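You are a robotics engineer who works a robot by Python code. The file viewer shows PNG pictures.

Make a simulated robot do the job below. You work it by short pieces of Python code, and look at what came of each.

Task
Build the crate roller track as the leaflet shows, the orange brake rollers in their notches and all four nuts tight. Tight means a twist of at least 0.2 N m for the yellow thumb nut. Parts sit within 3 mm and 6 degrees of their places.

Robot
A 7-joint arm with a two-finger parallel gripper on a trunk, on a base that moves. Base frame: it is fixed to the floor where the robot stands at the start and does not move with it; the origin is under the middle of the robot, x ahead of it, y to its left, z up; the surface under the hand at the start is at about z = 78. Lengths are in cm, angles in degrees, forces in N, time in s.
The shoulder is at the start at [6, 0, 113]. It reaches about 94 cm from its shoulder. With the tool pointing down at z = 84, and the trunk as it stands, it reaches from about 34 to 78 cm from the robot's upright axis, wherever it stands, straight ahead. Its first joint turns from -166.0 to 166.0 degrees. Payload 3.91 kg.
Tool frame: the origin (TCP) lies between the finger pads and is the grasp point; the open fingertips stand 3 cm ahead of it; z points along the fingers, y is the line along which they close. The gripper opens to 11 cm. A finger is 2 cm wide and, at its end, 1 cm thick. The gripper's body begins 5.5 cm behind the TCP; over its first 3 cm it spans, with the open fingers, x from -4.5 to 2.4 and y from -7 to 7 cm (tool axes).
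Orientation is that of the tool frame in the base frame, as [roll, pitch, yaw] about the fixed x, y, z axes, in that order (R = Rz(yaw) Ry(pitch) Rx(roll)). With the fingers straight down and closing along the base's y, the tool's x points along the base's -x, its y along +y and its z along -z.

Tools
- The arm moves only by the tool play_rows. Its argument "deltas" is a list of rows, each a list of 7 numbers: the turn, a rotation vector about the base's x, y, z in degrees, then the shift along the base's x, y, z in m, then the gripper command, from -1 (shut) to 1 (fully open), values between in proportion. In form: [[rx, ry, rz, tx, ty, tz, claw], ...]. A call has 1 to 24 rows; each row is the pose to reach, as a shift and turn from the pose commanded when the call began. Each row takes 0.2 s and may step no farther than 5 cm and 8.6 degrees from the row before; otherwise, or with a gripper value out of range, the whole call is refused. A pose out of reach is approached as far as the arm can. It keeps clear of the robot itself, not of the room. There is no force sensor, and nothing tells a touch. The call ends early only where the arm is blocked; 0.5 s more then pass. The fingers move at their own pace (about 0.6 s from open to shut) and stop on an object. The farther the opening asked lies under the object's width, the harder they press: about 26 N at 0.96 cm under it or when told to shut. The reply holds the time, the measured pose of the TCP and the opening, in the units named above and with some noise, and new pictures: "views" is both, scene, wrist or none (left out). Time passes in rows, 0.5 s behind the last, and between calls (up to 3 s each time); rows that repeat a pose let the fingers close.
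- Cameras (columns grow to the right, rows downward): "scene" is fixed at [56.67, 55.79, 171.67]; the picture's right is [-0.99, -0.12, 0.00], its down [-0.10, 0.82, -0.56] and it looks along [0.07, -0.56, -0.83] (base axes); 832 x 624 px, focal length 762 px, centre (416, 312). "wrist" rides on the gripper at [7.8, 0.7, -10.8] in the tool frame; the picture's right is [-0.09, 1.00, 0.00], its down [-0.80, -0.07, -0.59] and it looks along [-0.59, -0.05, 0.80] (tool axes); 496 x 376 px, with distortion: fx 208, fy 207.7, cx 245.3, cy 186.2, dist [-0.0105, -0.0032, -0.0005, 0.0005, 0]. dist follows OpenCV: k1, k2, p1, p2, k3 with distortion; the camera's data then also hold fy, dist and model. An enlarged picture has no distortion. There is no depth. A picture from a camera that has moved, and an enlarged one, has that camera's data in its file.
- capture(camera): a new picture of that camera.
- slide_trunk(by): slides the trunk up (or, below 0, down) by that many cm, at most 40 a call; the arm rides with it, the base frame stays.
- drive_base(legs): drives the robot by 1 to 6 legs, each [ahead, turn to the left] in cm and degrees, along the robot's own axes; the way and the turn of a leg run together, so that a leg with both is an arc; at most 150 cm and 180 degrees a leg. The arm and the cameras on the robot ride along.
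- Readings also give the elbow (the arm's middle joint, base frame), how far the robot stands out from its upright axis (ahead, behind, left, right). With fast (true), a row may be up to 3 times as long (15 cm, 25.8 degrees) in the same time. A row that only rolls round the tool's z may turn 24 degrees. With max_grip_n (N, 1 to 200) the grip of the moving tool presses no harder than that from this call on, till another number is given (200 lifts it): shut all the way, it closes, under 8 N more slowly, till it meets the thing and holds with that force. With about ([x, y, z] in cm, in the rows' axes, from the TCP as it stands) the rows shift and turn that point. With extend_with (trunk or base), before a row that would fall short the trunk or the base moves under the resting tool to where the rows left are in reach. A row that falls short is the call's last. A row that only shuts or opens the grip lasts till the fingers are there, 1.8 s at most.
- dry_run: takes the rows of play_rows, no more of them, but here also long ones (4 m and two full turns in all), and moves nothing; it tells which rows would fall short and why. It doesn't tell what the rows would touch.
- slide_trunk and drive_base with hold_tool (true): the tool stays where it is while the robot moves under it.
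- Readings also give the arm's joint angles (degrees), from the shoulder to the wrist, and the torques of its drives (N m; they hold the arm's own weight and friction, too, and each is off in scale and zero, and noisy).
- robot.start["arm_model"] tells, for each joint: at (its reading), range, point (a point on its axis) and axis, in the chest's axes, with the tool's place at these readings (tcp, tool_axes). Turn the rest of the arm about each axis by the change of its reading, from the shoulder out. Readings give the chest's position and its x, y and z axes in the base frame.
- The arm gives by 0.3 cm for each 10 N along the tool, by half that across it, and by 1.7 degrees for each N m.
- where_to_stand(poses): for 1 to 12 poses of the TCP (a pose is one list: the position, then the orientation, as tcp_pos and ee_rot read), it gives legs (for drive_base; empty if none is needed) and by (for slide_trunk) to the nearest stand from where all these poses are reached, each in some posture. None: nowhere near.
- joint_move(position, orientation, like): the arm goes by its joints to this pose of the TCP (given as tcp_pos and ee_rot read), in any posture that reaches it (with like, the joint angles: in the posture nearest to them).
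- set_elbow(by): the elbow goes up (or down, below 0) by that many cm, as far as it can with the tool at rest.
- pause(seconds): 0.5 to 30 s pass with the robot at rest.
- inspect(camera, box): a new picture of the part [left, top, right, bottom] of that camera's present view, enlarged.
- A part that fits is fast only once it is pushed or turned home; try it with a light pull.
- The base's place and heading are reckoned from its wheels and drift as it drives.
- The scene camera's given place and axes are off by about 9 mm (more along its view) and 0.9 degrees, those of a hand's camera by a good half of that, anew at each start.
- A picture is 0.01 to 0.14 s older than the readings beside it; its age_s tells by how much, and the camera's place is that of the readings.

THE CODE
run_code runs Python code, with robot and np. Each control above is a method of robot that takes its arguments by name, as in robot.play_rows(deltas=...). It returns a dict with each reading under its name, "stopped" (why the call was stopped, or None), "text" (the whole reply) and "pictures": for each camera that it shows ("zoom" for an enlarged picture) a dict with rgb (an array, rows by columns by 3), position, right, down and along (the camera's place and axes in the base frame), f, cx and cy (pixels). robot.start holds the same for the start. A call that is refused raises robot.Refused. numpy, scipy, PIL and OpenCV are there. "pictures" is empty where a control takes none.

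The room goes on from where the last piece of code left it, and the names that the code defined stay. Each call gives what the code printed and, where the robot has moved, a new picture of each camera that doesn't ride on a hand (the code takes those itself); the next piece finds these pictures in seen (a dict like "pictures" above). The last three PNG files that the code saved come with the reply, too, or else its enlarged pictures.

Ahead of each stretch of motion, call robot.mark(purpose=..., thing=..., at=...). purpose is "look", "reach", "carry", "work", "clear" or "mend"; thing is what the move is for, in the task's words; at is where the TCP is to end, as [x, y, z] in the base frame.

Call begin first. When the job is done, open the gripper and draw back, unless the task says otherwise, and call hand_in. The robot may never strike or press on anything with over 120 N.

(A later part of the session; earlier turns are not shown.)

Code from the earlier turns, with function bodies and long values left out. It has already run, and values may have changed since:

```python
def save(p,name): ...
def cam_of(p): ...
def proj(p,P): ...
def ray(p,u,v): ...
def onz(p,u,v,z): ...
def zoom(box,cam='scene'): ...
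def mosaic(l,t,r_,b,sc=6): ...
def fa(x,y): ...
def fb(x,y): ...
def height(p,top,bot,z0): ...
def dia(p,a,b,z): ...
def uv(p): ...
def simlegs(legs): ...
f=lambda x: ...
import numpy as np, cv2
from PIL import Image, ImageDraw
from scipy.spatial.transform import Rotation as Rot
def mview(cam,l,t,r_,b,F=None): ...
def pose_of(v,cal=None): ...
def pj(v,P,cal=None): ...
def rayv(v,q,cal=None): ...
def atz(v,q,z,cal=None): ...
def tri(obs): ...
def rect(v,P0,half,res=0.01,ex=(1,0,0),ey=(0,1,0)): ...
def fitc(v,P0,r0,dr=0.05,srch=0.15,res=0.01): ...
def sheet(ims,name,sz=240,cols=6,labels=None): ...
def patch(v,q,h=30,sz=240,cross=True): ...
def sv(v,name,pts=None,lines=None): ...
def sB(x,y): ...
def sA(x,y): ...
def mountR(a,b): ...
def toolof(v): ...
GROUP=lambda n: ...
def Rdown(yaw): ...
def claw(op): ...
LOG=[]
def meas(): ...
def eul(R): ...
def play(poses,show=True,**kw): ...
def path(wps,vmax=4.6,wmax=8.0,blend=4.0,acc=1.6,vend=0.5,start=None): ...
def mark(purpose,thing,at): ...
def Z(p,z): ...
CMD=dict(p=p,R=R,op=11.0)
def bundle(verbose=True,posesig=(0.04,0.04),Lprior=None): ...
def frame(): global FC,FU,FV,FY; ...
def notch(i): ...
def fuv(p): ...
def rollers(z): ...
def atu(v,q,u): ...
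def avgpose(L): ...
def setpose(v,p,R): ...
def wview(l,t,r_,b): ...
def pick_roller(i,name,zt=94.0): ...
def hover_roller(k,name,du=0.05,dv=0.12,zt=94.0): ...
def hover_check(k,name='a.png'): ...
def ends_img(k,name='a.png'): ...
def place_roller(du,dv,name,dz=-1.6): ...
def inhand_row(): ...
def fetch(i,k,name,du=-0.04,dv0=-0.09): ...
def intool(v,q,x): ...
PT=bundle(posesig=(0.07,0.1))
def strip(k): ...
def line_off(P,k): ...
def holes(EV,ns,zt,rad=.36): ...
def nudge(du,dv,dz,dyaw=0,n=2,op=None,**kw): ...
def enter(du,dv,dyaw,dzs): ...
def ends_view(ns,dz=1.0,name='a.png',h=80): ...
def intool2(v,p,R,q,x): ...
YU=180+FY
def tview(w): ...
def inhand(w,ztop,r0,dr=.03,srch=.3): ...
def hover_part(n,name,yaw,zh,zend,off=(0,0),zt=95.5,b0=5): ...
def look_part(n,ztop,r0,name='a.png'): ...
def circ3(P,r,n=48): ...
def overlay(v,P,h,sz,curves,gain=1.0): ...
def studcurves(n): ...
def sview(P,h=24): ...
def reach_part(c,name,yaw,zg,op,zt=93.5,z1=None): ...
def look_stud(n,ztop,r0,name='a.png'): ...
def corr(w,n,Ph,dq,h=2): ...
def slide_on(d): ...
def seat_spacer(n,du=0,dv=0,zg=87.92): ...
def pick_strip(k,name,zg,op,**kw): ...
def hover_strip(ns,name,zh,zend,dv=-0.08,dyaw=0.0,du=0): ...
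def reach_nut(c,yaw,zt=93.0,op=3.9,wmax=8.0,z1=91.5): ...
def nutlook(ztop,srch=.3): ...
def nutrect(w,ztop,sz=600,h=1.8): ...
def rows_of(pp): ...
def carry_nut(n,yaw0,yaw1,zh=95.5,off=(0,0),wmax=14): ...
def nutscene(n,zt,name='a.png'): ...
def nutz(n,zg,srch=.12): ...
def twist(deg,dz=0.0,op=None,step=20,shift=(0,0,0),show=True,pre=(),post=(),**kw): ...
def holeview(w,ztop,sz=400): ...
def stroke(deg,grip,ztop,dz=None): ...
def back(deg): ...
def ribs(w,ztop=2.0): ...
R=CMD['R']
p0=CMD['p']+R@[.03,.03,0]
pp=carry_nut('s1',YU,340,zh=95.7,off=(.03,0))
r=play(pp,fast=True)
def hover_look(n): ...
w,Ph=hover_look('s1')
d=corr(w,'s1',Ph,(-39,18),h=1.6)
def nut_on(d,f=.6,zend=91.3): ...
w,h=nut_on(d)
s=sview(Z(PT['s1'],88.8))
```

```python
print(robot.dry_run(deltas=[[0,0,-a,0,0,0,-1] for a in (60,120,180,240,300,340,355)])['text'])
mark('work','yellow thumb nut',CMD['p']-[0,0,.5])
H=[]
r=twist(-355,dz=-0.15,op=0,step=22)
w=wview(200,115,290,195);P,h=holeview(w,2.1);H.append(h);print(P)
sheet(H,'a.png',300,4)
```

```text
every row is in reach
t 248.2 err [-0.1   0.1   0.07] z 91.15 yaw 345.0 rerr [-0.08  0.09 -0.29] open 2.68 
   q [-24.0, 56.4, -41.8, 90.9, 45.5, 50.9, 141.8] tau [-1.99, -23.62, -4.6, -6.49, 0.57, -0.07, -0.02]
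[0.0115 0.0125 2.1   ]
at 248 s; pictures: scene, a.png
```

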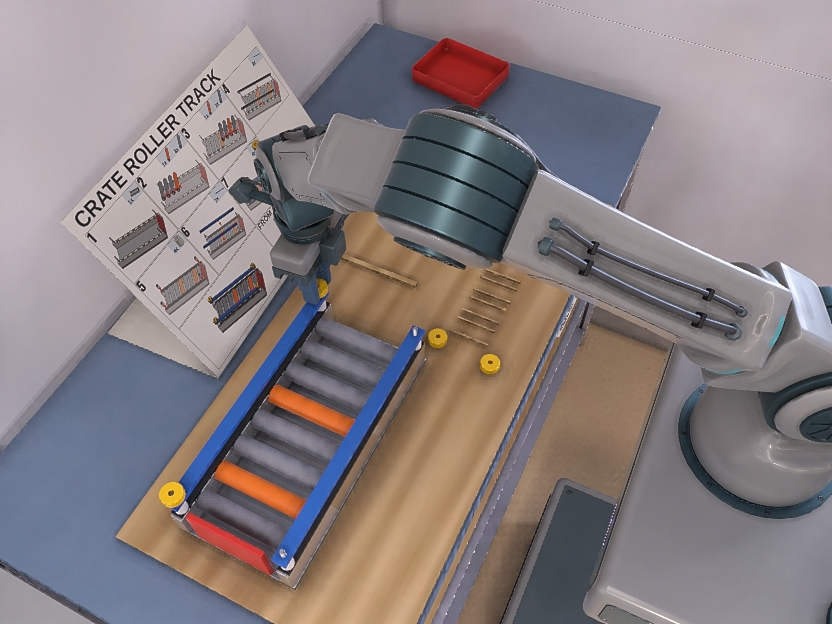

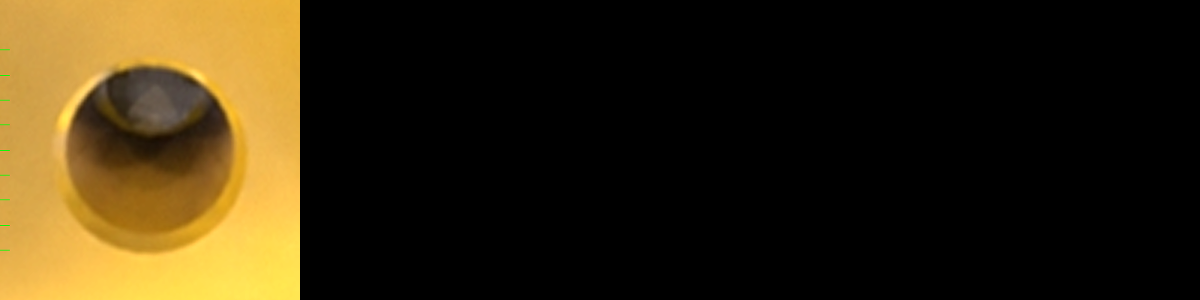

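```python
H=[]
for b,s_ in ((358,365),(365,365),(365,365)):
    back(b);r,h=stroke(s_,7,2.1);H.append(h)
    if abs(r['joint torques'][6])>.11: break
sheet(H,'a.png',400,3)
```

```text
t 257.0 err [ 0.01  0.02 -0.  ] z 91.05 yaw 338.0 rerr [ 0.28 -0.2  -0.13] open 2.67 
   q [-24.0, 56.7, -42.2, 90.9, 46.6, 51.2, 147.8] tau [-0.47, -23.4, -4.56, -5.77, 0.18, 0.08, -0.03]
   nut [-0.061  0.003  2.1  ]
t 266.2 err [-0.04  0.08  0.04] z 90.95 yaw 338.0 rerr [ 0.16 -0.09 -0.27] open 2.66 
   q [-23.9, 56.8, -41.9, 90.9, 46.3, 50.9, 148.1] tau [-0.93, -21.81, -4.55, -4.79, 0.1, 0.02, 0.0]
   nut [-0.042  0.004  2.1  ]
t 274.9 err [ 0.13  0.01 -0.05] z 90.85 yaw 338.0 rerr [-0.13 -0.29 -0.34] open 2.62 
   q [-24.3, 56.9, -42.3, 90.9, 46.7, 50.7, 148.1] tau [-1.23, -22.89, -4.75, -4.94, 0.12, 0.4, 0.04]
   nut [-0.158  0.004  2.1  ]
at 275 s; pictures: scene, a.png
```

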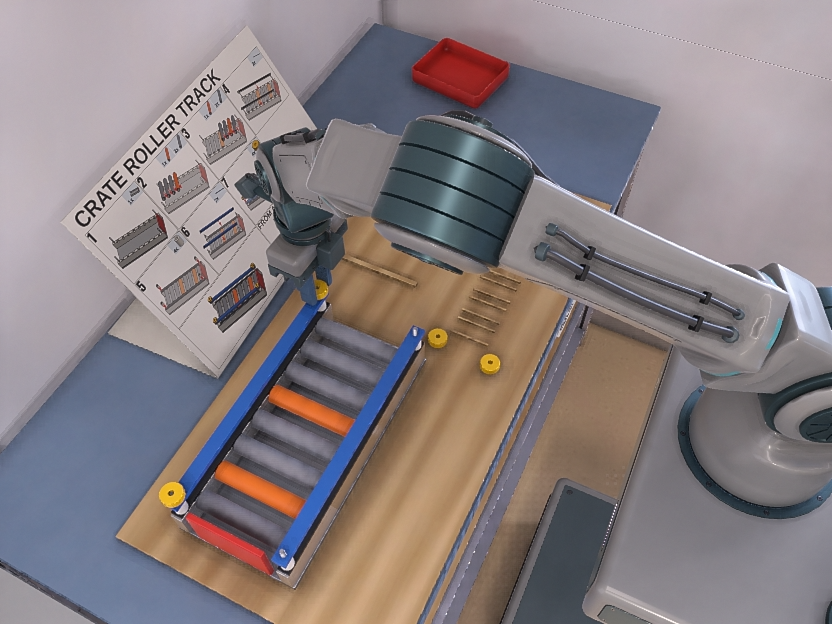

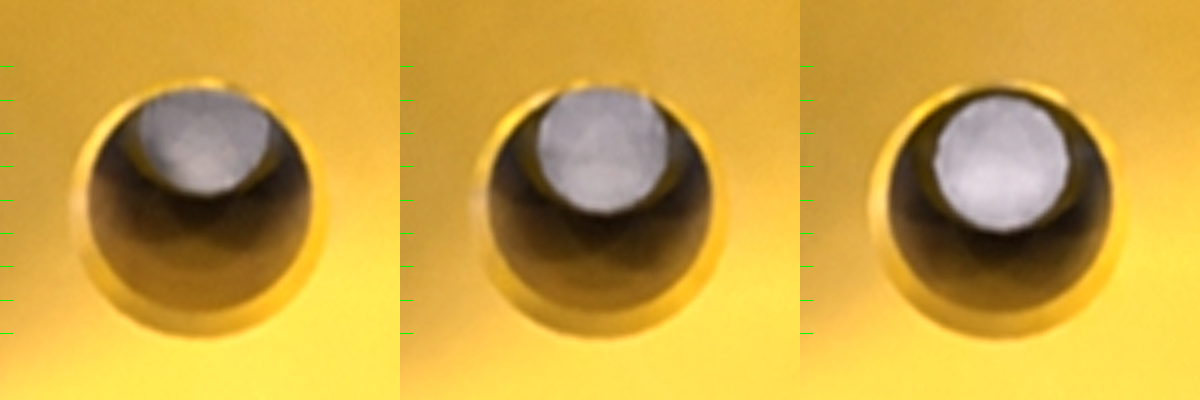

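```python
def tighten(first=30,inc=10,target=.36,nmax=7):
    r=twist(-first,op=0,step=8,pre=(0,),max_grip_n=200);ws=[wview(180,95,310,205)]
    for i in range(nmax):
        t=r['joint torques'][6]
        if t>=target: break
        r=twist(-(inc if t>.15 else 2*inc),op=0,step=5);ws.append(wview(180,95,310,205))
    return r,ws
back(225)
r,ws=tighten(nmax=3)
Image.fromarray(np.vstack([ribs(x,2.05) for x in ws])).save('a.png')
```

```text
t 279.8 err [ 0.05  0.01 -0.04] z 90.85 yaw 173.0 rerr [-0.18 -0.15  0.36] open 2.44 
   q [4.8, 48.4, 2.4, 90.9, -2.9, 40.6, -12.9] tau [-0.71, -24.06, -0.05, -5.91, -0.02, -0.2, 0.16]
t 280.7 err [ 0.11 -0.04 -0.04] z 90.85 yaw 163.0 rerr [-0.19 -0.18  0.55] open 2.44 
   q [3.2, 48.3, 0.0, 91.0, -0.2, 40.5, -5.1] tau [0.0, -23.41, -0.23, -4.96, 0.27, 0.49, 0.27]
t 282.2 err [ 0.05 -0.02 -0.03] z 90.85 yaw 153.0 rerr [-0.13 -0.18  0.49] open 2.41 
   q [1.6, 48.3, -2.4, 91.0, 2.7, 40.6, 2.9] tau [0.51, -27.17, 0.15, -7.1, 0.29, -0.18, 0.07]
t 283.5 err [ 0.05 -0.03 -0.01] z 90.85 yaw 133.0 rerr [-0.3  -0.16  0.75] open 2.48 
   q [-1.7, 48.5, -7.1, 91.1, 8.0, 40.8, 18.5] tau [-0.74, -24.62, -0.61, -6.3, 0.57, 0.43, 0.37]
at 283 s; pictures: scene, a.png
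```

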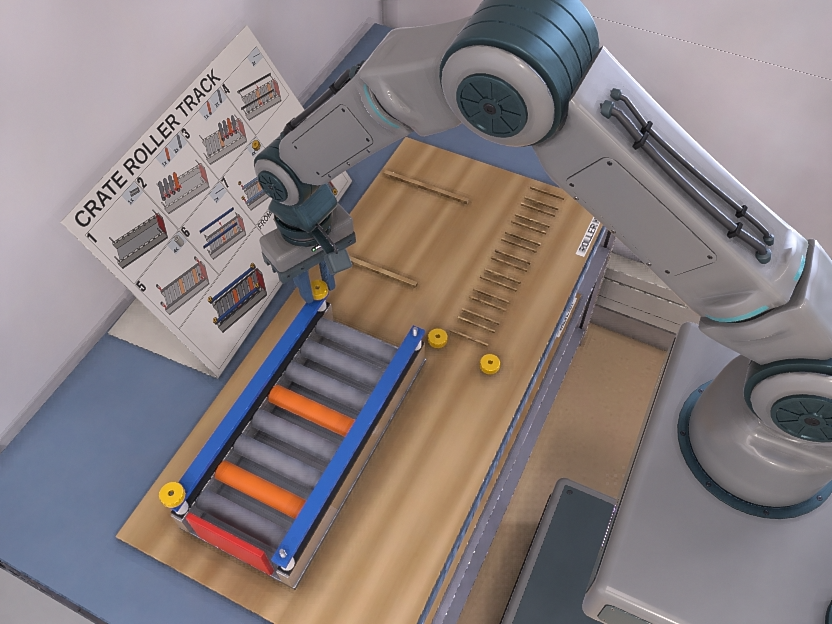

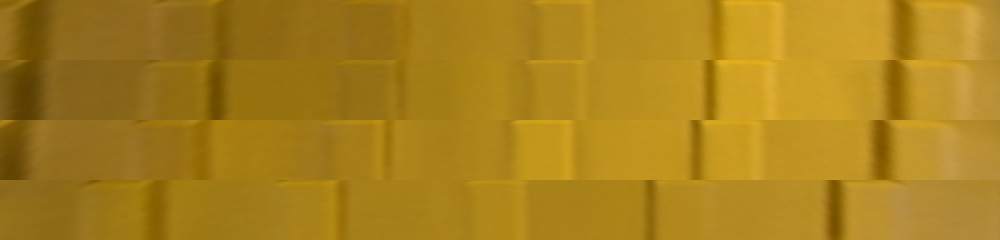

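```python
mark('clear','yellow thumb nut',Z(CMD['p'],93.5))
r=play([(CMD['p'],CMD['R'],3.9)])
pp=reach_nut(PT['nutA'],275,zt=93.5,wmax=13,z1=92.3);print(len(pp))
t=robot.dry_run(deltas=rows_of(pp[:24]))['text'];print(t);assert 'every row' in t
print(np.array([[*fuv(p),eul(R)[2]%360] for p,R,o in pp]).round(1))
```

```text
t 284.6 tcp [78.18, -3.29, 90.73] cam [78.27 -3.53 90.73] err [ 0.   -0.13 -0.12] rerr [-0.19 -0.17 -0.2 ] open 3.99 
   q [-1.8, 48.5, -7.4, 91.2, 8.3, 40.7, 19.3] tau [0.13, -23.75, -0.56, -5.87, -0.02, -0.06, -0.06]
18
every row is in reach
[[-16.3   7.4  92.3 133. ]
 [-16.7   6.2  93.5 136.6]
 [-16.9   5.6  93.5 148.6]
 [-17.3   4.3  93.5 161. ]
 [-17.8   2.9  93.5 173.5]
 [-18.2   1.5  93.5 185.9]
 [-18.7   0.1  93.5 198.4]
 [-19.1  -1.3  93.5 210.9]
 [-19.6  -2.7  93.5 223.3]
 [-20.   -4.1  93.5 235.8]
 [-20.5  -5.5  93.5 248.2]
 [-20.9  -6.8  93.5 260.7]
 [-21.1  -7.4  93.5 273.1]
 [-21.4  -8.4  90.7 275. ]
 [-21.4  -8.4  87.3 275. ]
 [-21.4  -8.4  84.8 275. ]
 [-21.4  -8.4  83.2 275. ]
 [-21.4  -8.4  82.5 275. ]]
at 285 s; pictures: scene
```

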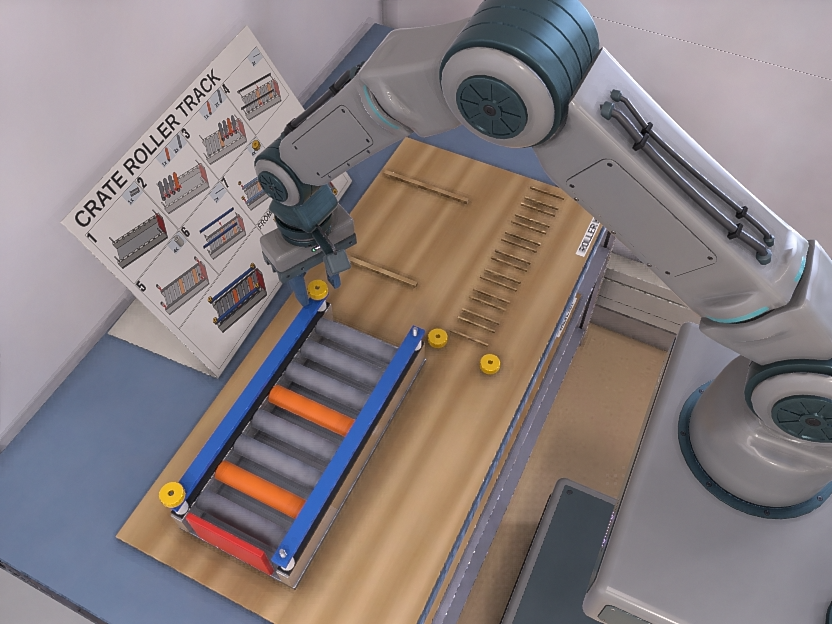

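```python
pp2=[(Z(CMD['p'],91.5),CMD['R'],3.9),(Z(CMD['p'],93.0),CMD['R'],3.9)]+pp[1:13]+[(Z(PT['nutA'],92.6),pp[-1][1],3.9),(Z(PT['nutA'],90.2),pp[-1][1],3.9)]+pp[14:]
r=play(pp2,fast=True)
w,Ph,im=nutlook(2.14)
sheet([nutrect(w,2.14,400)],'a.png',400,1)
```

```text
t 289.1 tcp [61.75, -2.83, 82.53] cam [61.59 -2.84 82.46] err [-0.07  0.07 -0.04] rerr [-0.1   0.12 -0.17] open 3.99 
   q [23.1, 47.5, 14.0, 121.0, -40.4, 16.1, -87.6] tau [-0.53, -20.31, 1.31, -2.69, -0.1, -0.04, 0.02]
nut in tool [0.007 0.018 2.14 ] 0.373
at 289 s; pictures: scene, a.png
```

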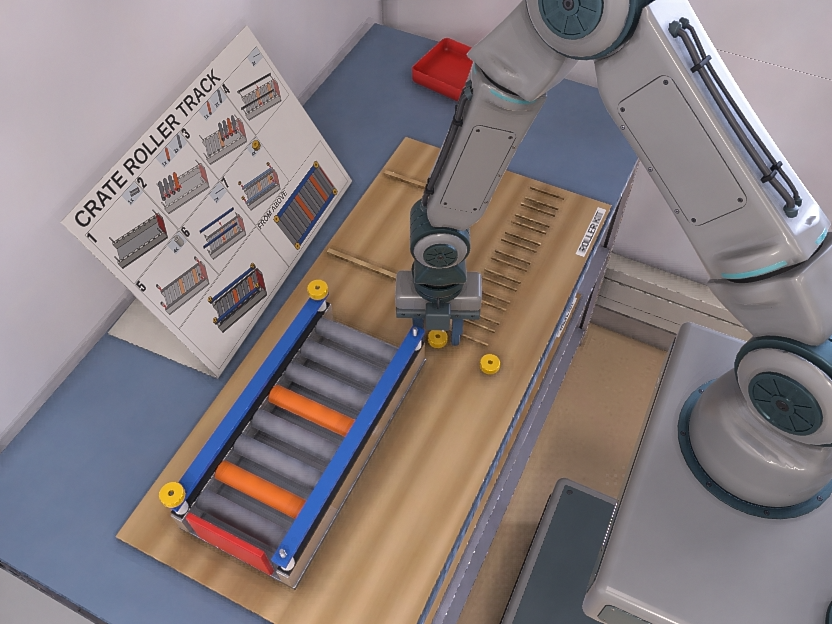

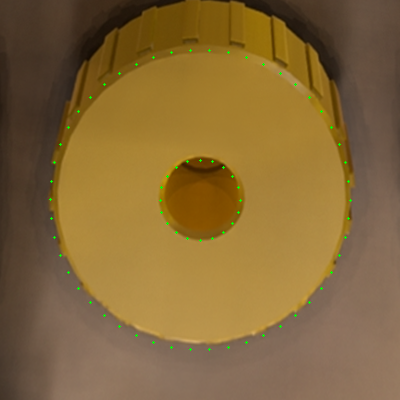

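```python
r=play([(CMD['p'],CMD['R'],0)],max_grip_n=7);assert 2.55<r['opening']<2.9
pp=carry_nut('s0',275,340,zh=95.7,off=(.01,0),wmax=8)
t=robot.dry_run(deltas=rows_of(pp[:24]))['text'];print(t,len(pp));assert 'every row' in t
r=play(pp)
w,Ph=hover_look('s0')
```

```text
t 290.6 tcp [61.76, -2.84, 82.5] cam [61.59 -2.83 82.42] err [-0.06  0.07 -0.08] rerr [-0.13  0.13 -0.17] open 2.58 
   q [23.1, 47.6, 13.9, 121.0, -40.4, 16.1, -87.6] tau [-0.41, -19.48, 1.99, -3.15, 0.03, 0.09, -0.04]
every row is in reach 14
t 293.8 tcp [64.4, 1.65, 95.77] cam [64.26  1.65 95.55] err [-0.08  0.09 -0.15] rerr [ 0.06  0.17 -0.12] open 2.58 
   q [40.5, 36.5, 44.9, 122.1, -42.6, 38.5, -144.5] tau [-0.01, -16.5, 3.74, -4.79, -0.07, -0.11, 0.04]
nut in tool [0.04  0.005 2.14 ] 0.334
at 294 s; pictures: scene, a.png
```

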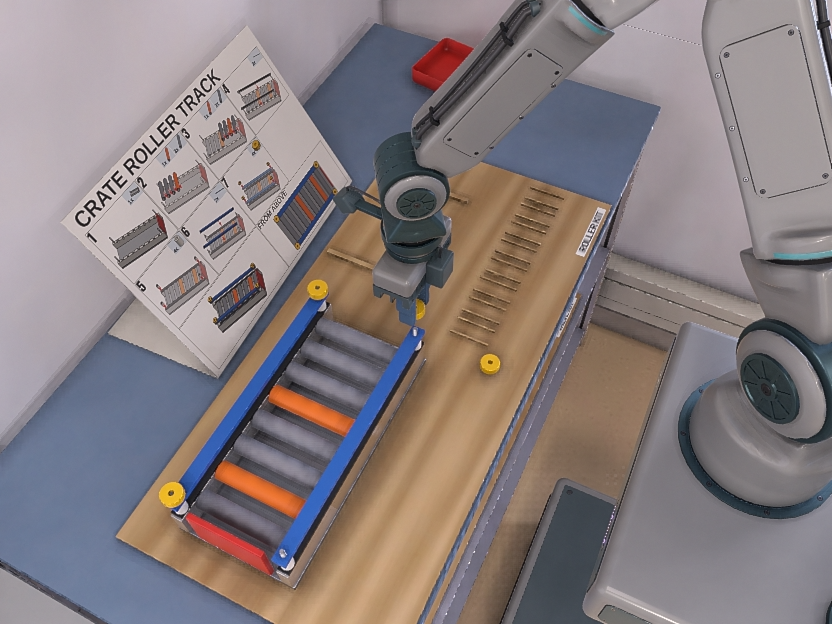

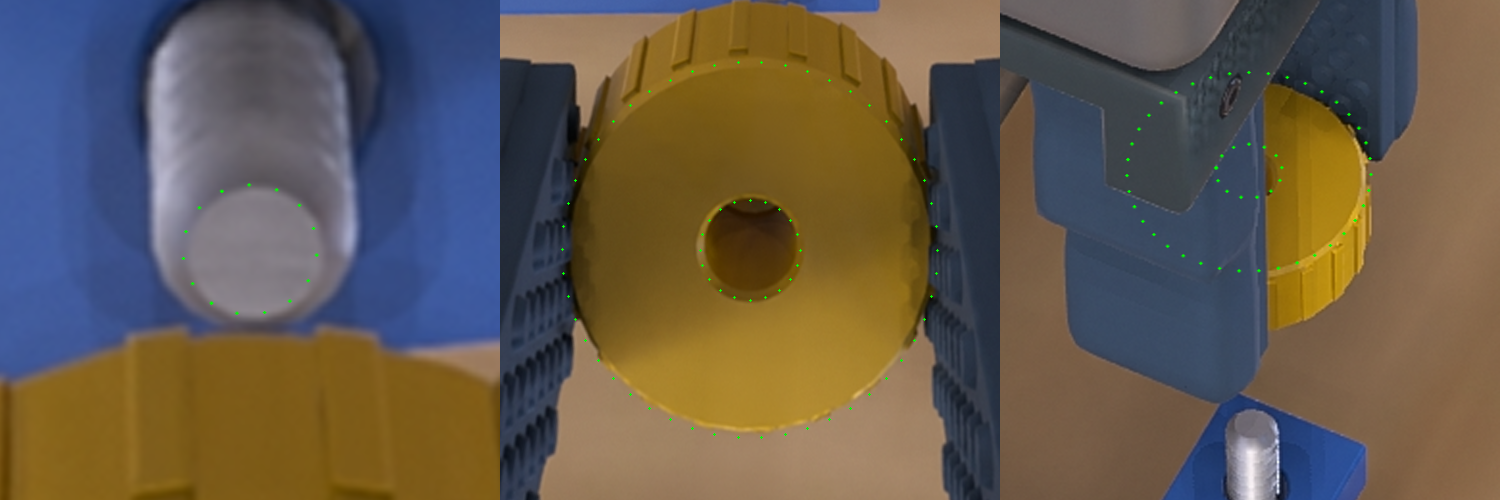

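```python
d=corr(w,'s0',Ph,(4,2),h=1.6)
w,h=nut_on(d)
sheet([h,nutrect(w,2.14,400,2.4)],'a.png',400,2)
print(robot.dry_run(deltas=[[0,0,-a,0,0,0,-1] for a in (60,120,180,240,300,340,365)])['text'])
```

```text
move -0.084 0.026 gap 3.31
t 295.9 tcp [64.4, 1.76, 91.41] cam [64.23  1.59 91.48] err [-0.11  0.07  0.18] rerr [ 0.02  0.3  -0.15] open 2.58 
   q [36.0, 41.1, 39.0, 122.2, -48.5, 33.7, -139.7] tau [-1.21, -15.92, 3.85, -4.69, -0.11, -0.51, -0.06]
nut in tool [0.04  0.005 2.14 ]
every row is in reach
at 296 s; pictures: scene, a.png
```

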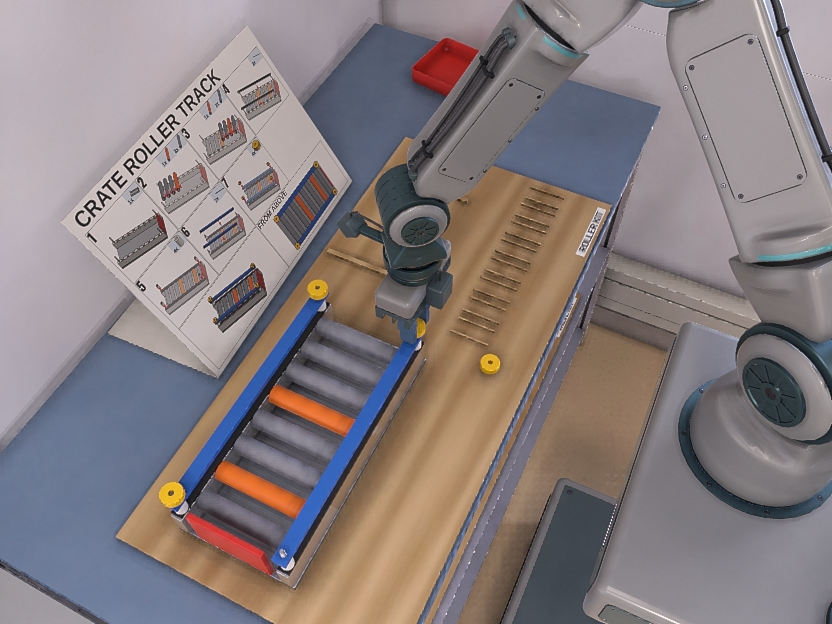

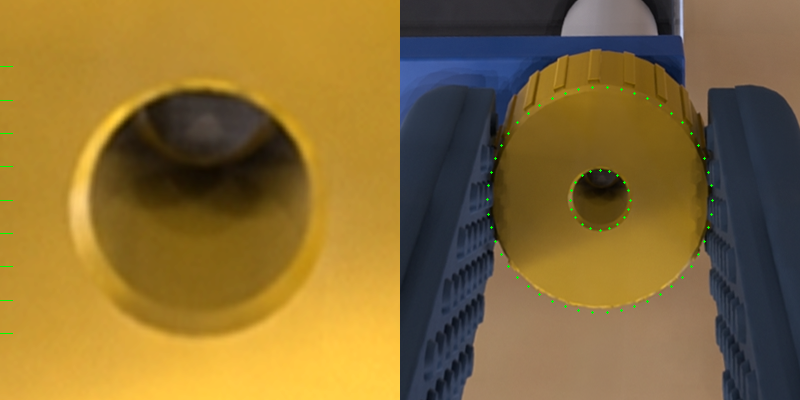

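```python
mark('work','yellow thumb nut',CMD['p']-[0,0,.45])
r=twist(-365,dz=-0.1,op=0,step=22)
w=wview(200,115,290,195);P,h=holeview(w,2.1);print(P)
sheet([h],'a.png',400,1)
```

```text
t 299.9 err [-0.05  0.1   0.1 ] z 91.2 yaw 335.0 rerr [ 0.22  0.03 -0.12] open 2.56 
   q [-33.4, 44.6, -46.1, 122.3, 56.0, 37.9, 133.9] tau [-0.71, -17.11, -4.14, -3.61, 0.19, -0.24, 0.04]
[0.0392 0.0045 2.1   ]
at 300 s; pictures: scene, a.png
```

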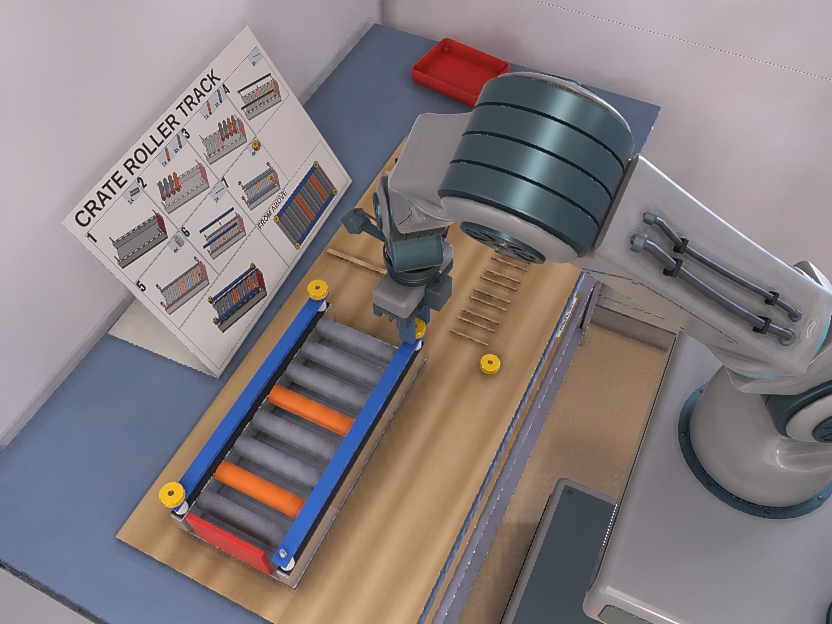

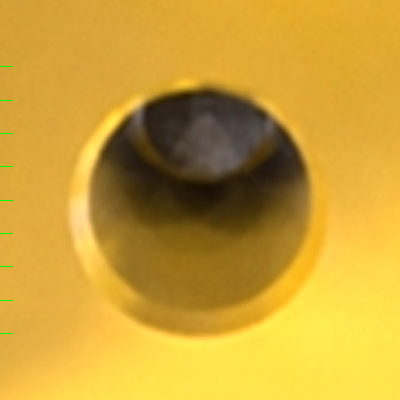

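```python
H=[]
for b,s_,g_ in ((377,385,7),(385,385,7),(385,350,200)):
    back(b);r,h=stroke(s_,g_,2.1);H.append(h)
    if abs(r['joint torques'][6])>.11: break
ws=[wview(180,95,310,205)]
sheet(H,'a.png',400,3)
```

```text
t 309.2 err [-0.03  0.1   0.02] z 91.09 yaw 327.0 rerr [-0.04  0.04 -0.5 ] open 2.47 
   q [-35.4, 46.2, -48.6, 122.4, 58.8, 39.2, 140.3] tau [0.14, -18.68, -4.52, -4.2, 0.23, -0.04, 0.02]
   nut [0.04  0.007 2.1  ]
t 318.6 err [-0.06  0.08  0.08] z 90.99 yaw 327.0 rerr [ 0.35 -0.05 -0.33] open 2.64 
   q [-34.9, 46.3, -48.3, 122.4, 59.2, 39.3, 139.6] tau [-0.56, -17.69, -4.82, -4.09, 0.16, 0.03, 0.03]
   nut [-0.009  0.003  2.1  ]
t 327.2 err [-0.05  0.12 -0.04] z 90.89 yaw 2.0 rerr [ 0.14 -0.17  0.22] open 2.44 
   q [-28.9, 42.2, -40.1, 122.4, 51.6, 33.8, 109.9] tau [0.09, -19.55, -4.13, -4.82, 0.6, 0.0, 0.29]
   nut [-0.089  0.005  2.1  ]
at 327 s; pictures: scene, a.png
```

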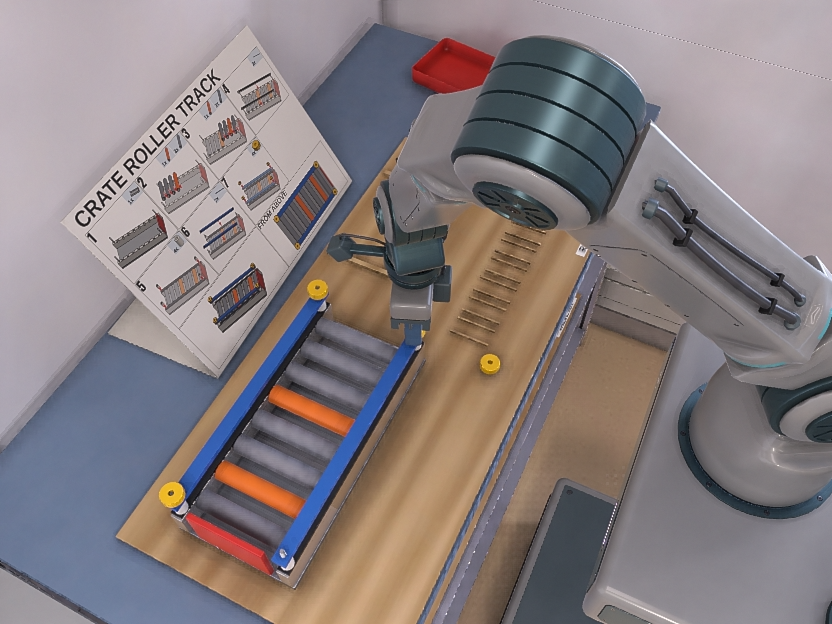

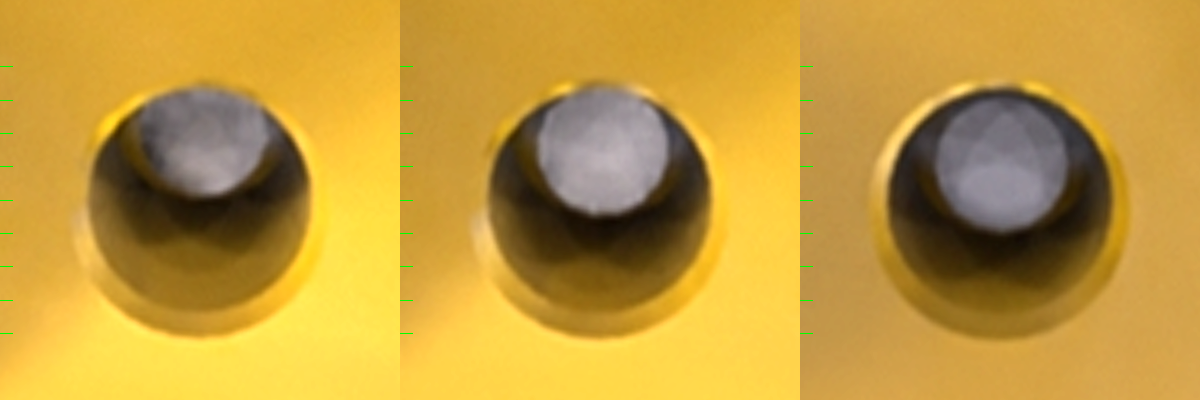

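```python
r=twist(-20,op=0,step=6);ws.append(wview(180,95,310,205))
Image.fromarray(np.vstack([ribs(x,2.1) for x in ws])).save('a.png')
```

```text
t 328.4 err [ 0.02  0.09 -0.1 ] z 90.89 yaw 342.0 rerr [ 0.13 -0.12  0.89] open 2.48 
   q [-32.5, 44.5, -44.9, 122.4, 56.1, 36.8, 125.8] tau [0.26, -16.81, -4.88, -2.78, 0.23, 0.25, 0.41]
at 328 s; pictures: scene, a.png
```

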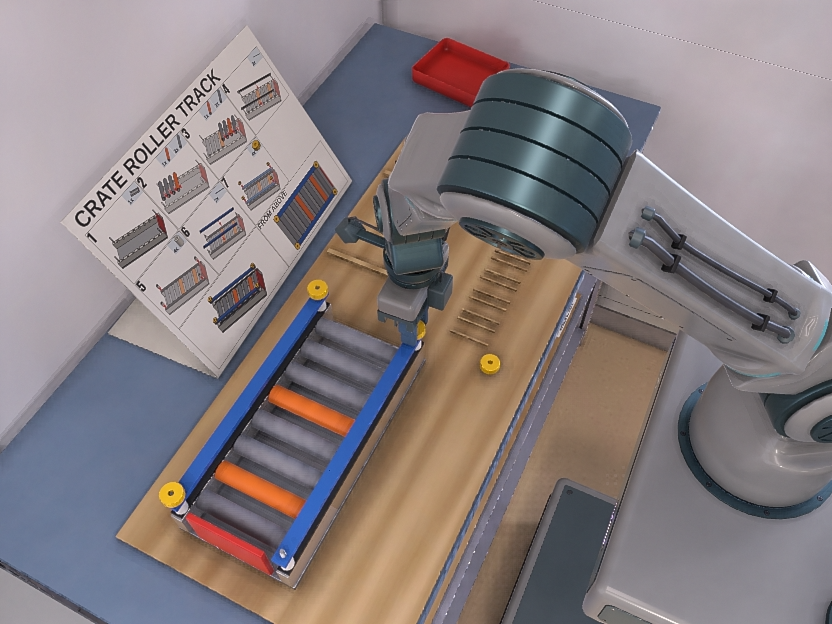

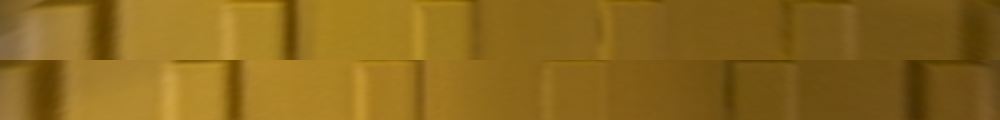

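```python
mark('clear','yellow thumb nut',Z(CMD['p'],93.5))
r=play([(CMD['p'],CMD['R'],3.9)])
c=PT['nutB'];Rg=Rdown(150);mark('reach','yellow thumb nut',Z(c,82.5))
pp=path([(Z(CMD['p'],93.3),CMD['R'],3.9),(Z(c,93.3),Rg,3.9),(Z(c,82.5),Rg,3.9)],blend=[.6,1.0],vend=.3,wmax=14,vmax=3.5,acc=1.0)
print(np.array([[*fuv(p),eul(R)[2]%360] for p,R,o in pp]).round(1))
t=robot.dry_run(deltas=rows_of(pp[:24]))['text'];print(t);assert 'every row' in t and len(pp)<=24
r=play(pp,fast=True)
w,Ph,im=nutlook(2.14)
sheet([nutrect(w,2.14,400)],'a.png',400,1)
```

```text
t 329.1 tcp [64.42, 1.68, 90.82] cam [64.32  1.65 90.76] err [-0.01  0.13 -0.13] rerr [ 0.02 -0.02 -0.06] open 3.9 
   q [-32.6, 44.7, -45.1, 122.4, 56.3, 36.9, 126.5] tau [-0.61, -17.66, -4.57, -3.69, -0.05, 0.07, 0.02]
[[-16.4  -7.4  92.1 342. ]
 [-16.6  -7.8  93.3 345.2]
 [-16.8  -8.3  93.3 357.5]
 [-17.1  -9.   93.3  11. ]
 [-17.5  -9.8  93.3  24.5]
 [-17.8 -10.5  93.3  37.9]
 [-18.2 -11.3  93.3  51.4]
 [-18.5 -12.1  93.3  64.9]
 [-18.9 -12.8  93.3  78.3]
 [-19.2 -13.6  93.3  91.8]
 [-19.6 -14.3  93.3 105.3]
 [-19.9 -15.1  93.3 118.8]
 [-20.3 -15.9  93.3 132.2]
 [-20.6 -16.5  93.2 145.7]
 [-20.7 -16.9  90.9 150. ]
 [-20.7 -16.9  88.1 150. ]
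 [-20.7 -16.9  85.9 150. ]
 [-20.7 -16.9  84.2 150. ]
 [-20.7 -16.9  83.1 150. ]
 [-20.7 -16.9  82.5 150. ]]
every row is in reach
t 333.5 tcp [53.97, 0.89, 82.68] cam [53.91  0.63 82.62] err [-0.04  0.07  0.12] rerr [ 0.05 -0.09 -0.05] open 3.9 
   q [12.3, 43.2, -0.1, 136.2, 10.6, 0.7, -11.4] tau [0.02, -17.86, -0.05, -1.26, -0.02, 0.04, 0.01]
nut in tool [-0.039 -0.117  2.14 ] 0.333
at 333 s; pictures: scene, a.png
```

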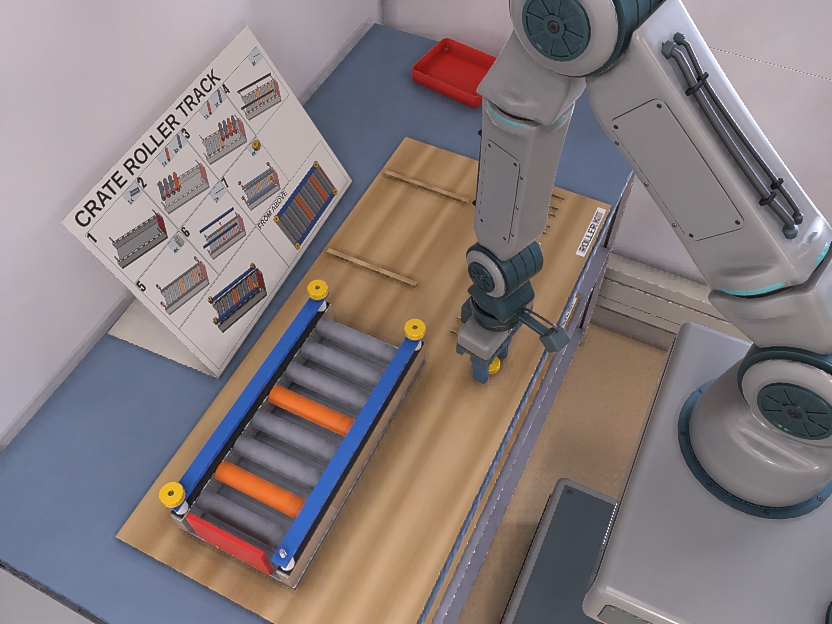

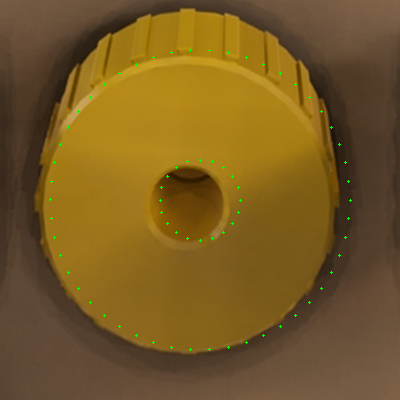

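```python
def rows_of(pp):
    rows=[];prev=np.zeros(3)
    for p,R,op in pp:
        rv=np.degrees(Rot.from_matrix(R@CMD['R'].T).as_rotvec());a=np.linalg.norm(rv)
        if a>1e-6: rv=min((rv*(a+k*360)/a for k in(-1,0,1)),key=lambda x:np.linalg.norm(x-prev))
        prev=rv;rows.append([*map(float,rv),*map(float,(np.array(p)-CMD['p'])/100),claw(op)])
    return rows
def play(poses,show=True,**kw):
    assert len(poses)<=24
    out=robot.play_rows(deltas=rows_of(poses),**kw)
    CMD.update(p=np.array(poses[-1][0],float),R=poses[-1][1],op=poses[-1][2])
    if out['stopped']: print('STOPPED',out['text']);raise RuntimeError('stopped')
    p,R=meas();LOG.append(dict(r={k:v for k,v in out.items() if k not in('pictures','text')},p=p,R=R,cp=CMD['p'].copy(),cR=CMD['R'].copy()))
    if show: print('t',out['time_s'],'tcp',out['tcp_pos'],'err',(p-CMD['p']).round(2),'rerr',np.degrees(Rot.from_matrix(R@CMD['R'].T).as_rotvec()).round(2),'open',out['opening'],'\n   q',out['joint angles'],'tau',out['joint torques'])
    return out
R=CMD['R'];p0=CMD['p']+R@[-.03,-.09,0]-[0,0,.05]
r=play([(p0,R,0)],max_grip_n=7);assert 2.45<r['opening']<2.9
pp=carry_nut('s2',150,375,zh=95.7,off=(.01,0),wmax=14);print(len(pp))
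t=robot.dry_run(deltas=rows_of(pp))['text'];print(t);assert 'every row' in t
r=play(pp,fast=True)
w,Ph=hover_look('s2')
```

```text
t 334.6 tcp [54.14, 0.7, 82.44] err [-0.05  0.05  0.05] rerr [ 0.02 -0.02 -0.03] open 2.65 
   q [12.5, 43.4, -0.1, 136.0, 10.5, 0.7, -11.4] tau [0.06, -17.44, 0.34, -1.8, -0.02, -0.06, 0.01]
22
every row is in reach
t 339.3 tcp [75.25, 32.47, 95.65] err [-0.17  0.03 -0.01] rerr [-0.1  -0.2   0.01] open 2.62 
   q [-2.0, 48.1, 46.7, 102.2, -45.1, 50.1, -143.5] tau [0.09, -20.99, 5.05, -4.96, -0.06, -0.09, 0.02]
nut in tool [-0.037  0.     2.14 ] 0.335
at 339 s; pictures: scene, a.png
```

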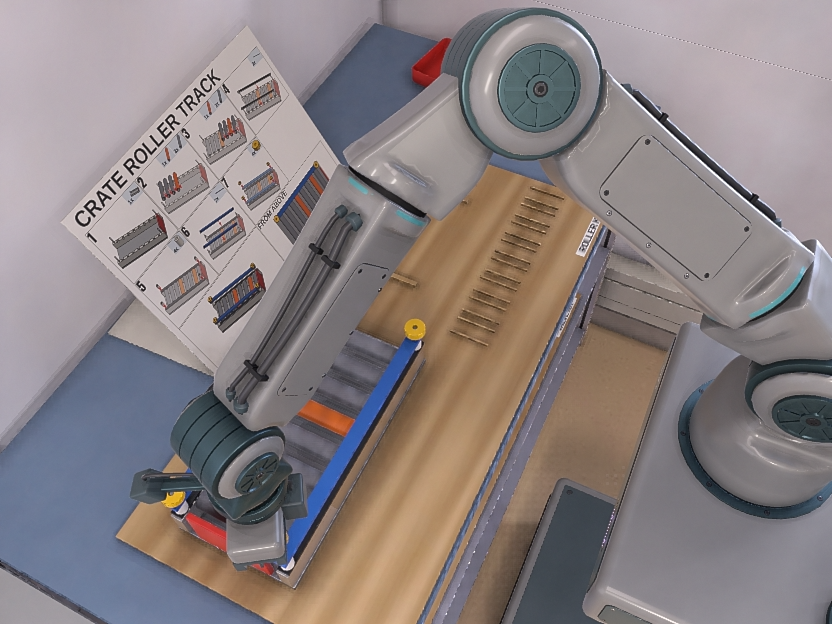

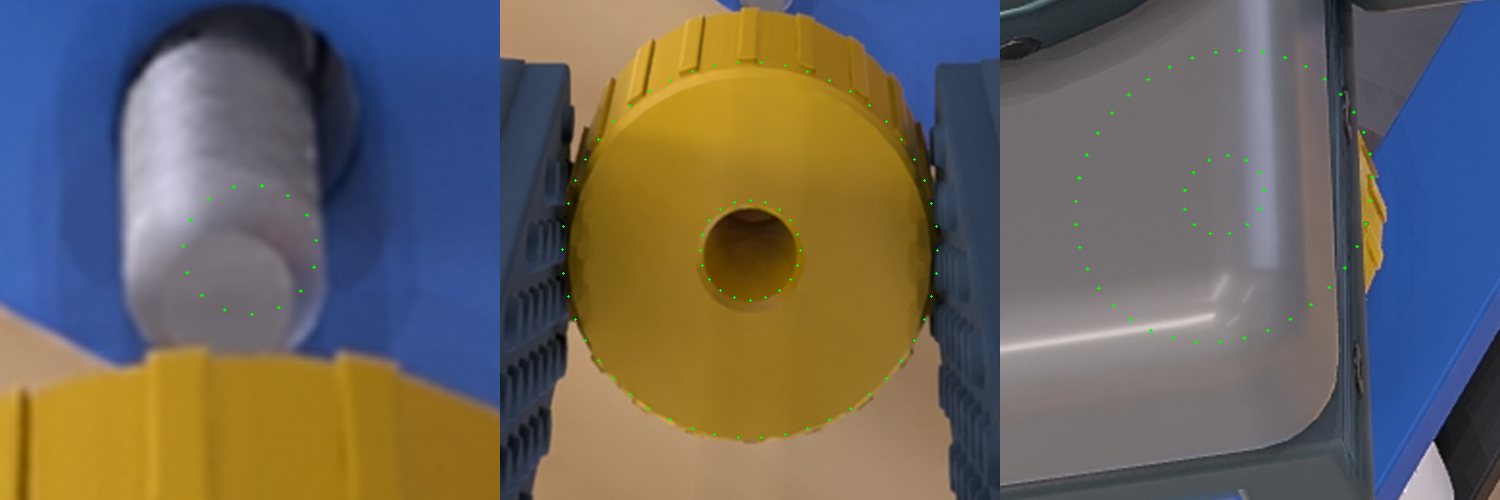

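```python
d=corr(w,'s2',np.array([-.03,0,2.1]),(-23,45),h=1.6)
w,h=nut_on(d,zend=91.27)
sheet([h,nutrect(w,2.1,400,2.4)],'a.png',400,2)
print(robot.dry_run(deltas=[[0,0,-a,0,0,0,-1] for a in (60,120,180,240,300,340,370)])['text'])
```

```text
move -0.055 -0.012 gap 3.35
t 341.4 tcp [75.23, 32.31, 91.43] err [-0.13 -0.05 -0.03] rerr [-0.14 -0.15 -0.11] open 2.64 
   q [-4.2, 51.9, 43.1, 102.4, -48.6, 46.1, -141.0] tau [-0.72, -19.38, 5.15, -4.57, 0.02, -0.32, -0.05]
nut in tool [-0.039  0.005  2.14 ]
every row is in reach
at 341 s; pictures: scene, a.png
```

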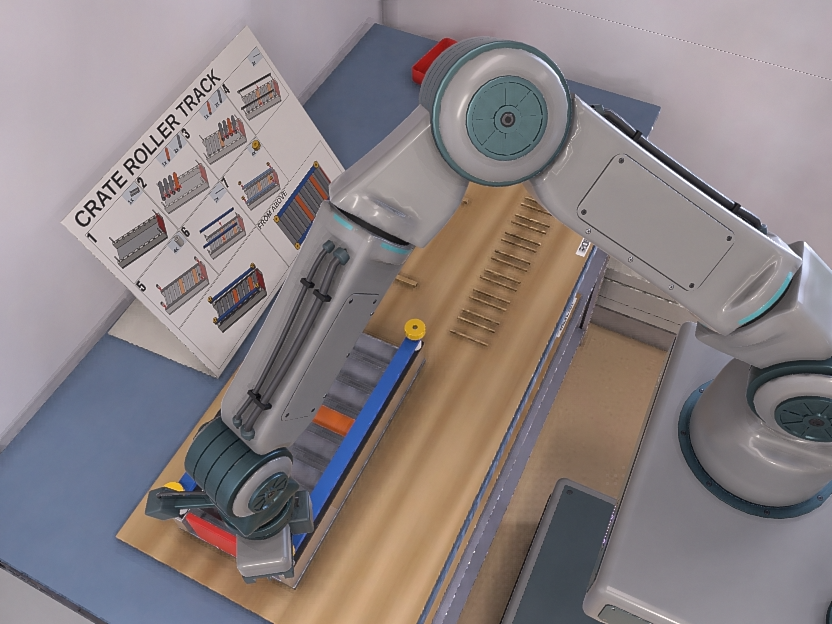

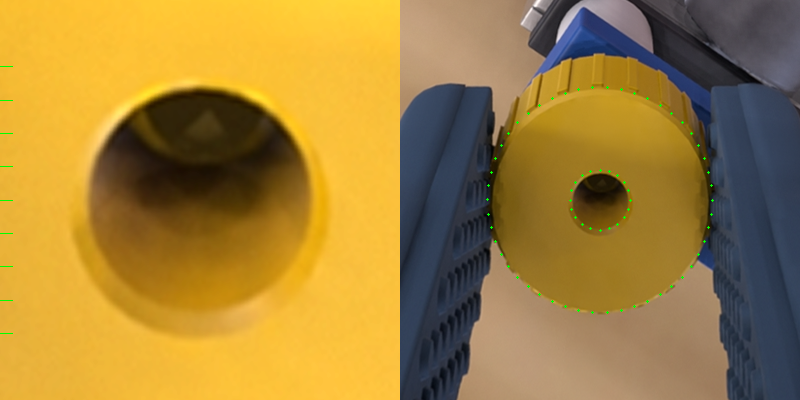

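```python
mark('work','yellow thumb nut',CMD['p']-[0,0,.42])
r=twist(-370,dz=-0.11,op=0,step=22)
w=wview(200,115,290,195);P,h=holeview(w,2.1);print(P)
sheet([h],'a.png',400,1)
```

```text
t 345.4 err [0.02 0.03 0.09] z 91.16 yaw 5.0 rerr [ 0.01  0.08 -0.39] open 2.66 
   q [-65.5, 51.9, -42.6, 102.2, 48.0, 45.9, 155.1] tau [-0.74, -20.29, -4.44, -5.07, 0.19, -0.06, -0.05]
[-0.0317  0.0044  2.1   ]
at 345 s; pictures: scene, a.png
```

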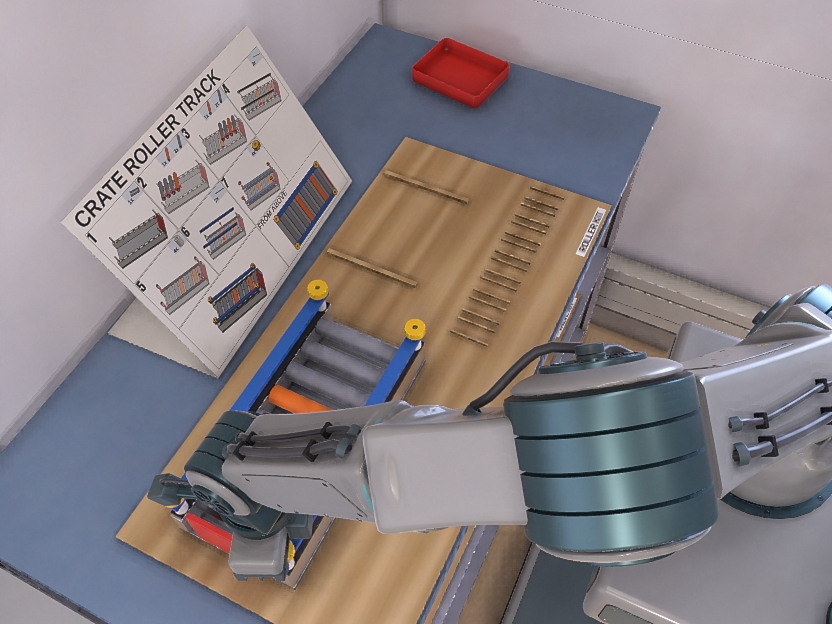

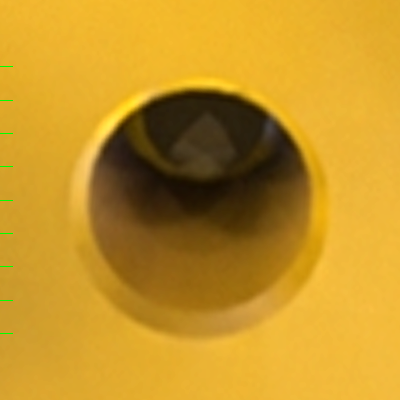

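```python
H=[]
for b,s_,g_ in ((384,384,7),(384,384,7),(384,350,200)):
    back(b);r,h=stroke(s_,g_,2.05);H.append(h)
    if abs(r['joint torques'][6])>.13: break
ws=[wview(180,95,310,205)]
sheet(H,'a.png',400,3)
```

```text
t 354.7 err [ 0.01 -0.01 -0.06] z 91.05 yaw 5.0 rerr [ 0.16  0.02 -0.24] open 2.46 
   q [-65.7, 52.3, -43.1, 102.2, 49.1, 46.2, 154.1] tau [-0.64, -21.49, -4.89, -5.34, 0.22, -0.27, -0.01]
   nut [-0.079  0.     2.05 ]
t 364.0 err [ 0.1   0.01 -0.01] z 90.95 yaw 5.0 rerr [ 0.18 -0.02 -0.03] open 2.67 
   q [-65.4, 52.3, -42.7, 102.1, 48.6, 45.8, 154.3] tau [-1.0, -20.03, -3.97, -3.55, -0.3, 0.4, 0.0]
   nut [-0.118  0.002  2.05 ]
t 372.5 err [0.03 0.04 0.06] z 90.85 yaw 39.0 rerr [0.07 0.16 0.94] open 2.45 
   q [-60.7, 49.4, -35.4, 102.0, 41.0, 42.3, 124.6] tau [0.09, -21.63, -4.76, -5.55, 0.6, -0.09, 0.5]
   nut [-0.089  0.007  2.05 ]
at 373 s; pictures: scene, a.png
```

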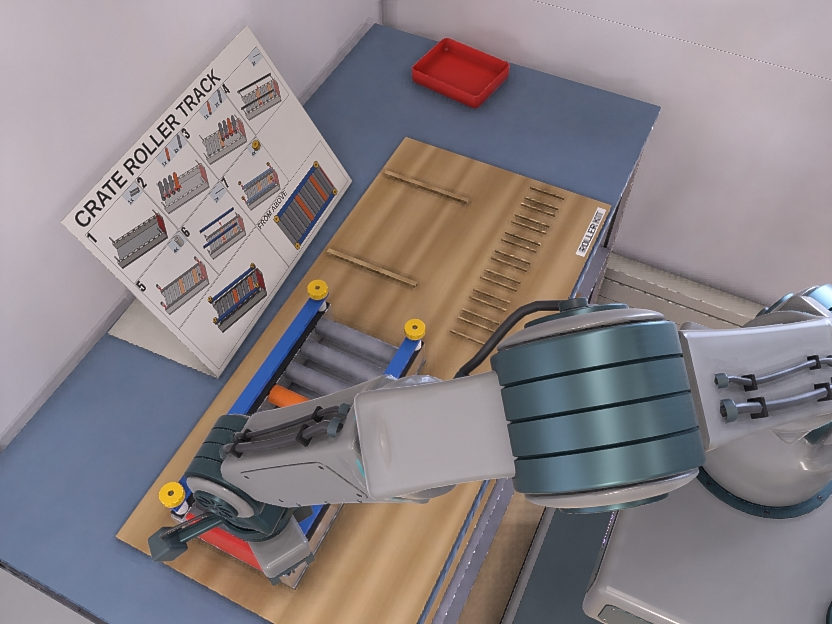

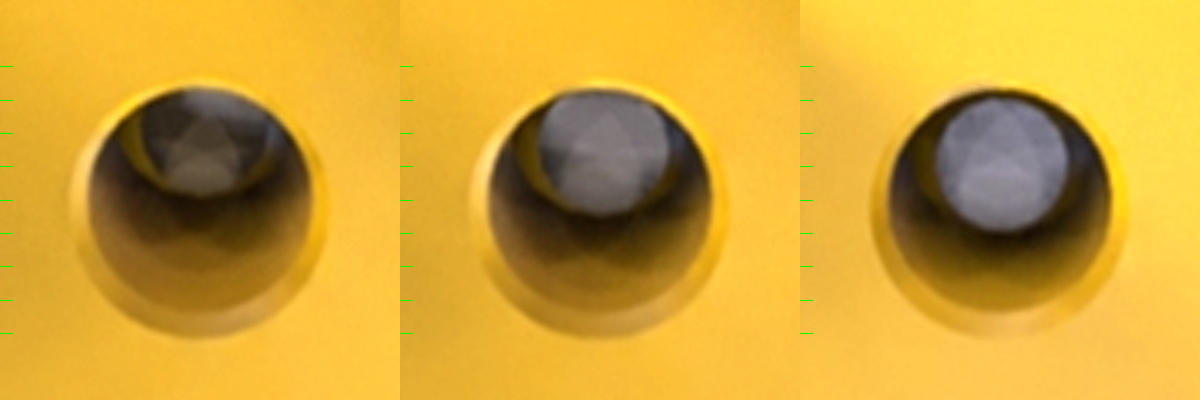

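```python
home=Z(FC-28*FU-15*FV,108)
mark('clear','yellow thumb nut',home)
r=play([(CMD['p'],CMD['R'],4.2)],show=False)
pp=path([(Z(CMD['p'],98),CMD['R'],4.2),(home,Rdown(YU),11)],blend=3);print(len(pp))
t=robot.dry_run(deltas=rows_of(pp))['text'];print(t);assert 'every row' in t
r=play(pp)
SF=mview('scene',140,270,450,600);sv(SF,'a.png')
ims=[]
for n in ('s0','s1','s2','s3'):
    z,im=nutz(n,88.8);ims.append(im)
sheet(ims,'b.png',400,4)
```

```text
20
every row is in reach
t 377.6 tcp [53.39, -6.81, 108.14] err [-0.08 -0.08  0.24] rerr [-0.06 -0.07  0.08] open 11.01 
   q [-7.9, 9.3, -33.5, 125.9, 7.1, 46.5, -29.1] tau [-0.63, -10.23, -0.66, -6.46, -0.1, 0.07, 0.04]
nut top z 88.8 off axis 0.014 r 0.339
nut top z 88.79 off axis 0.022 r 0.339
nut top z 88.84 off axis 0.024 r 0.336
nut top z 88.82 off axis 0.019 r 0.337
at 378 s; pictures: scene, a.png, b.png
```

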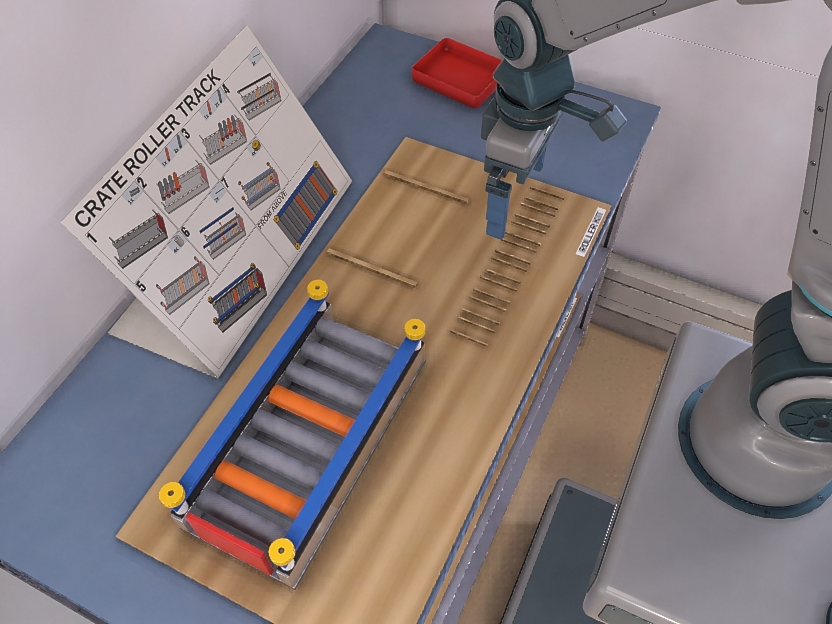

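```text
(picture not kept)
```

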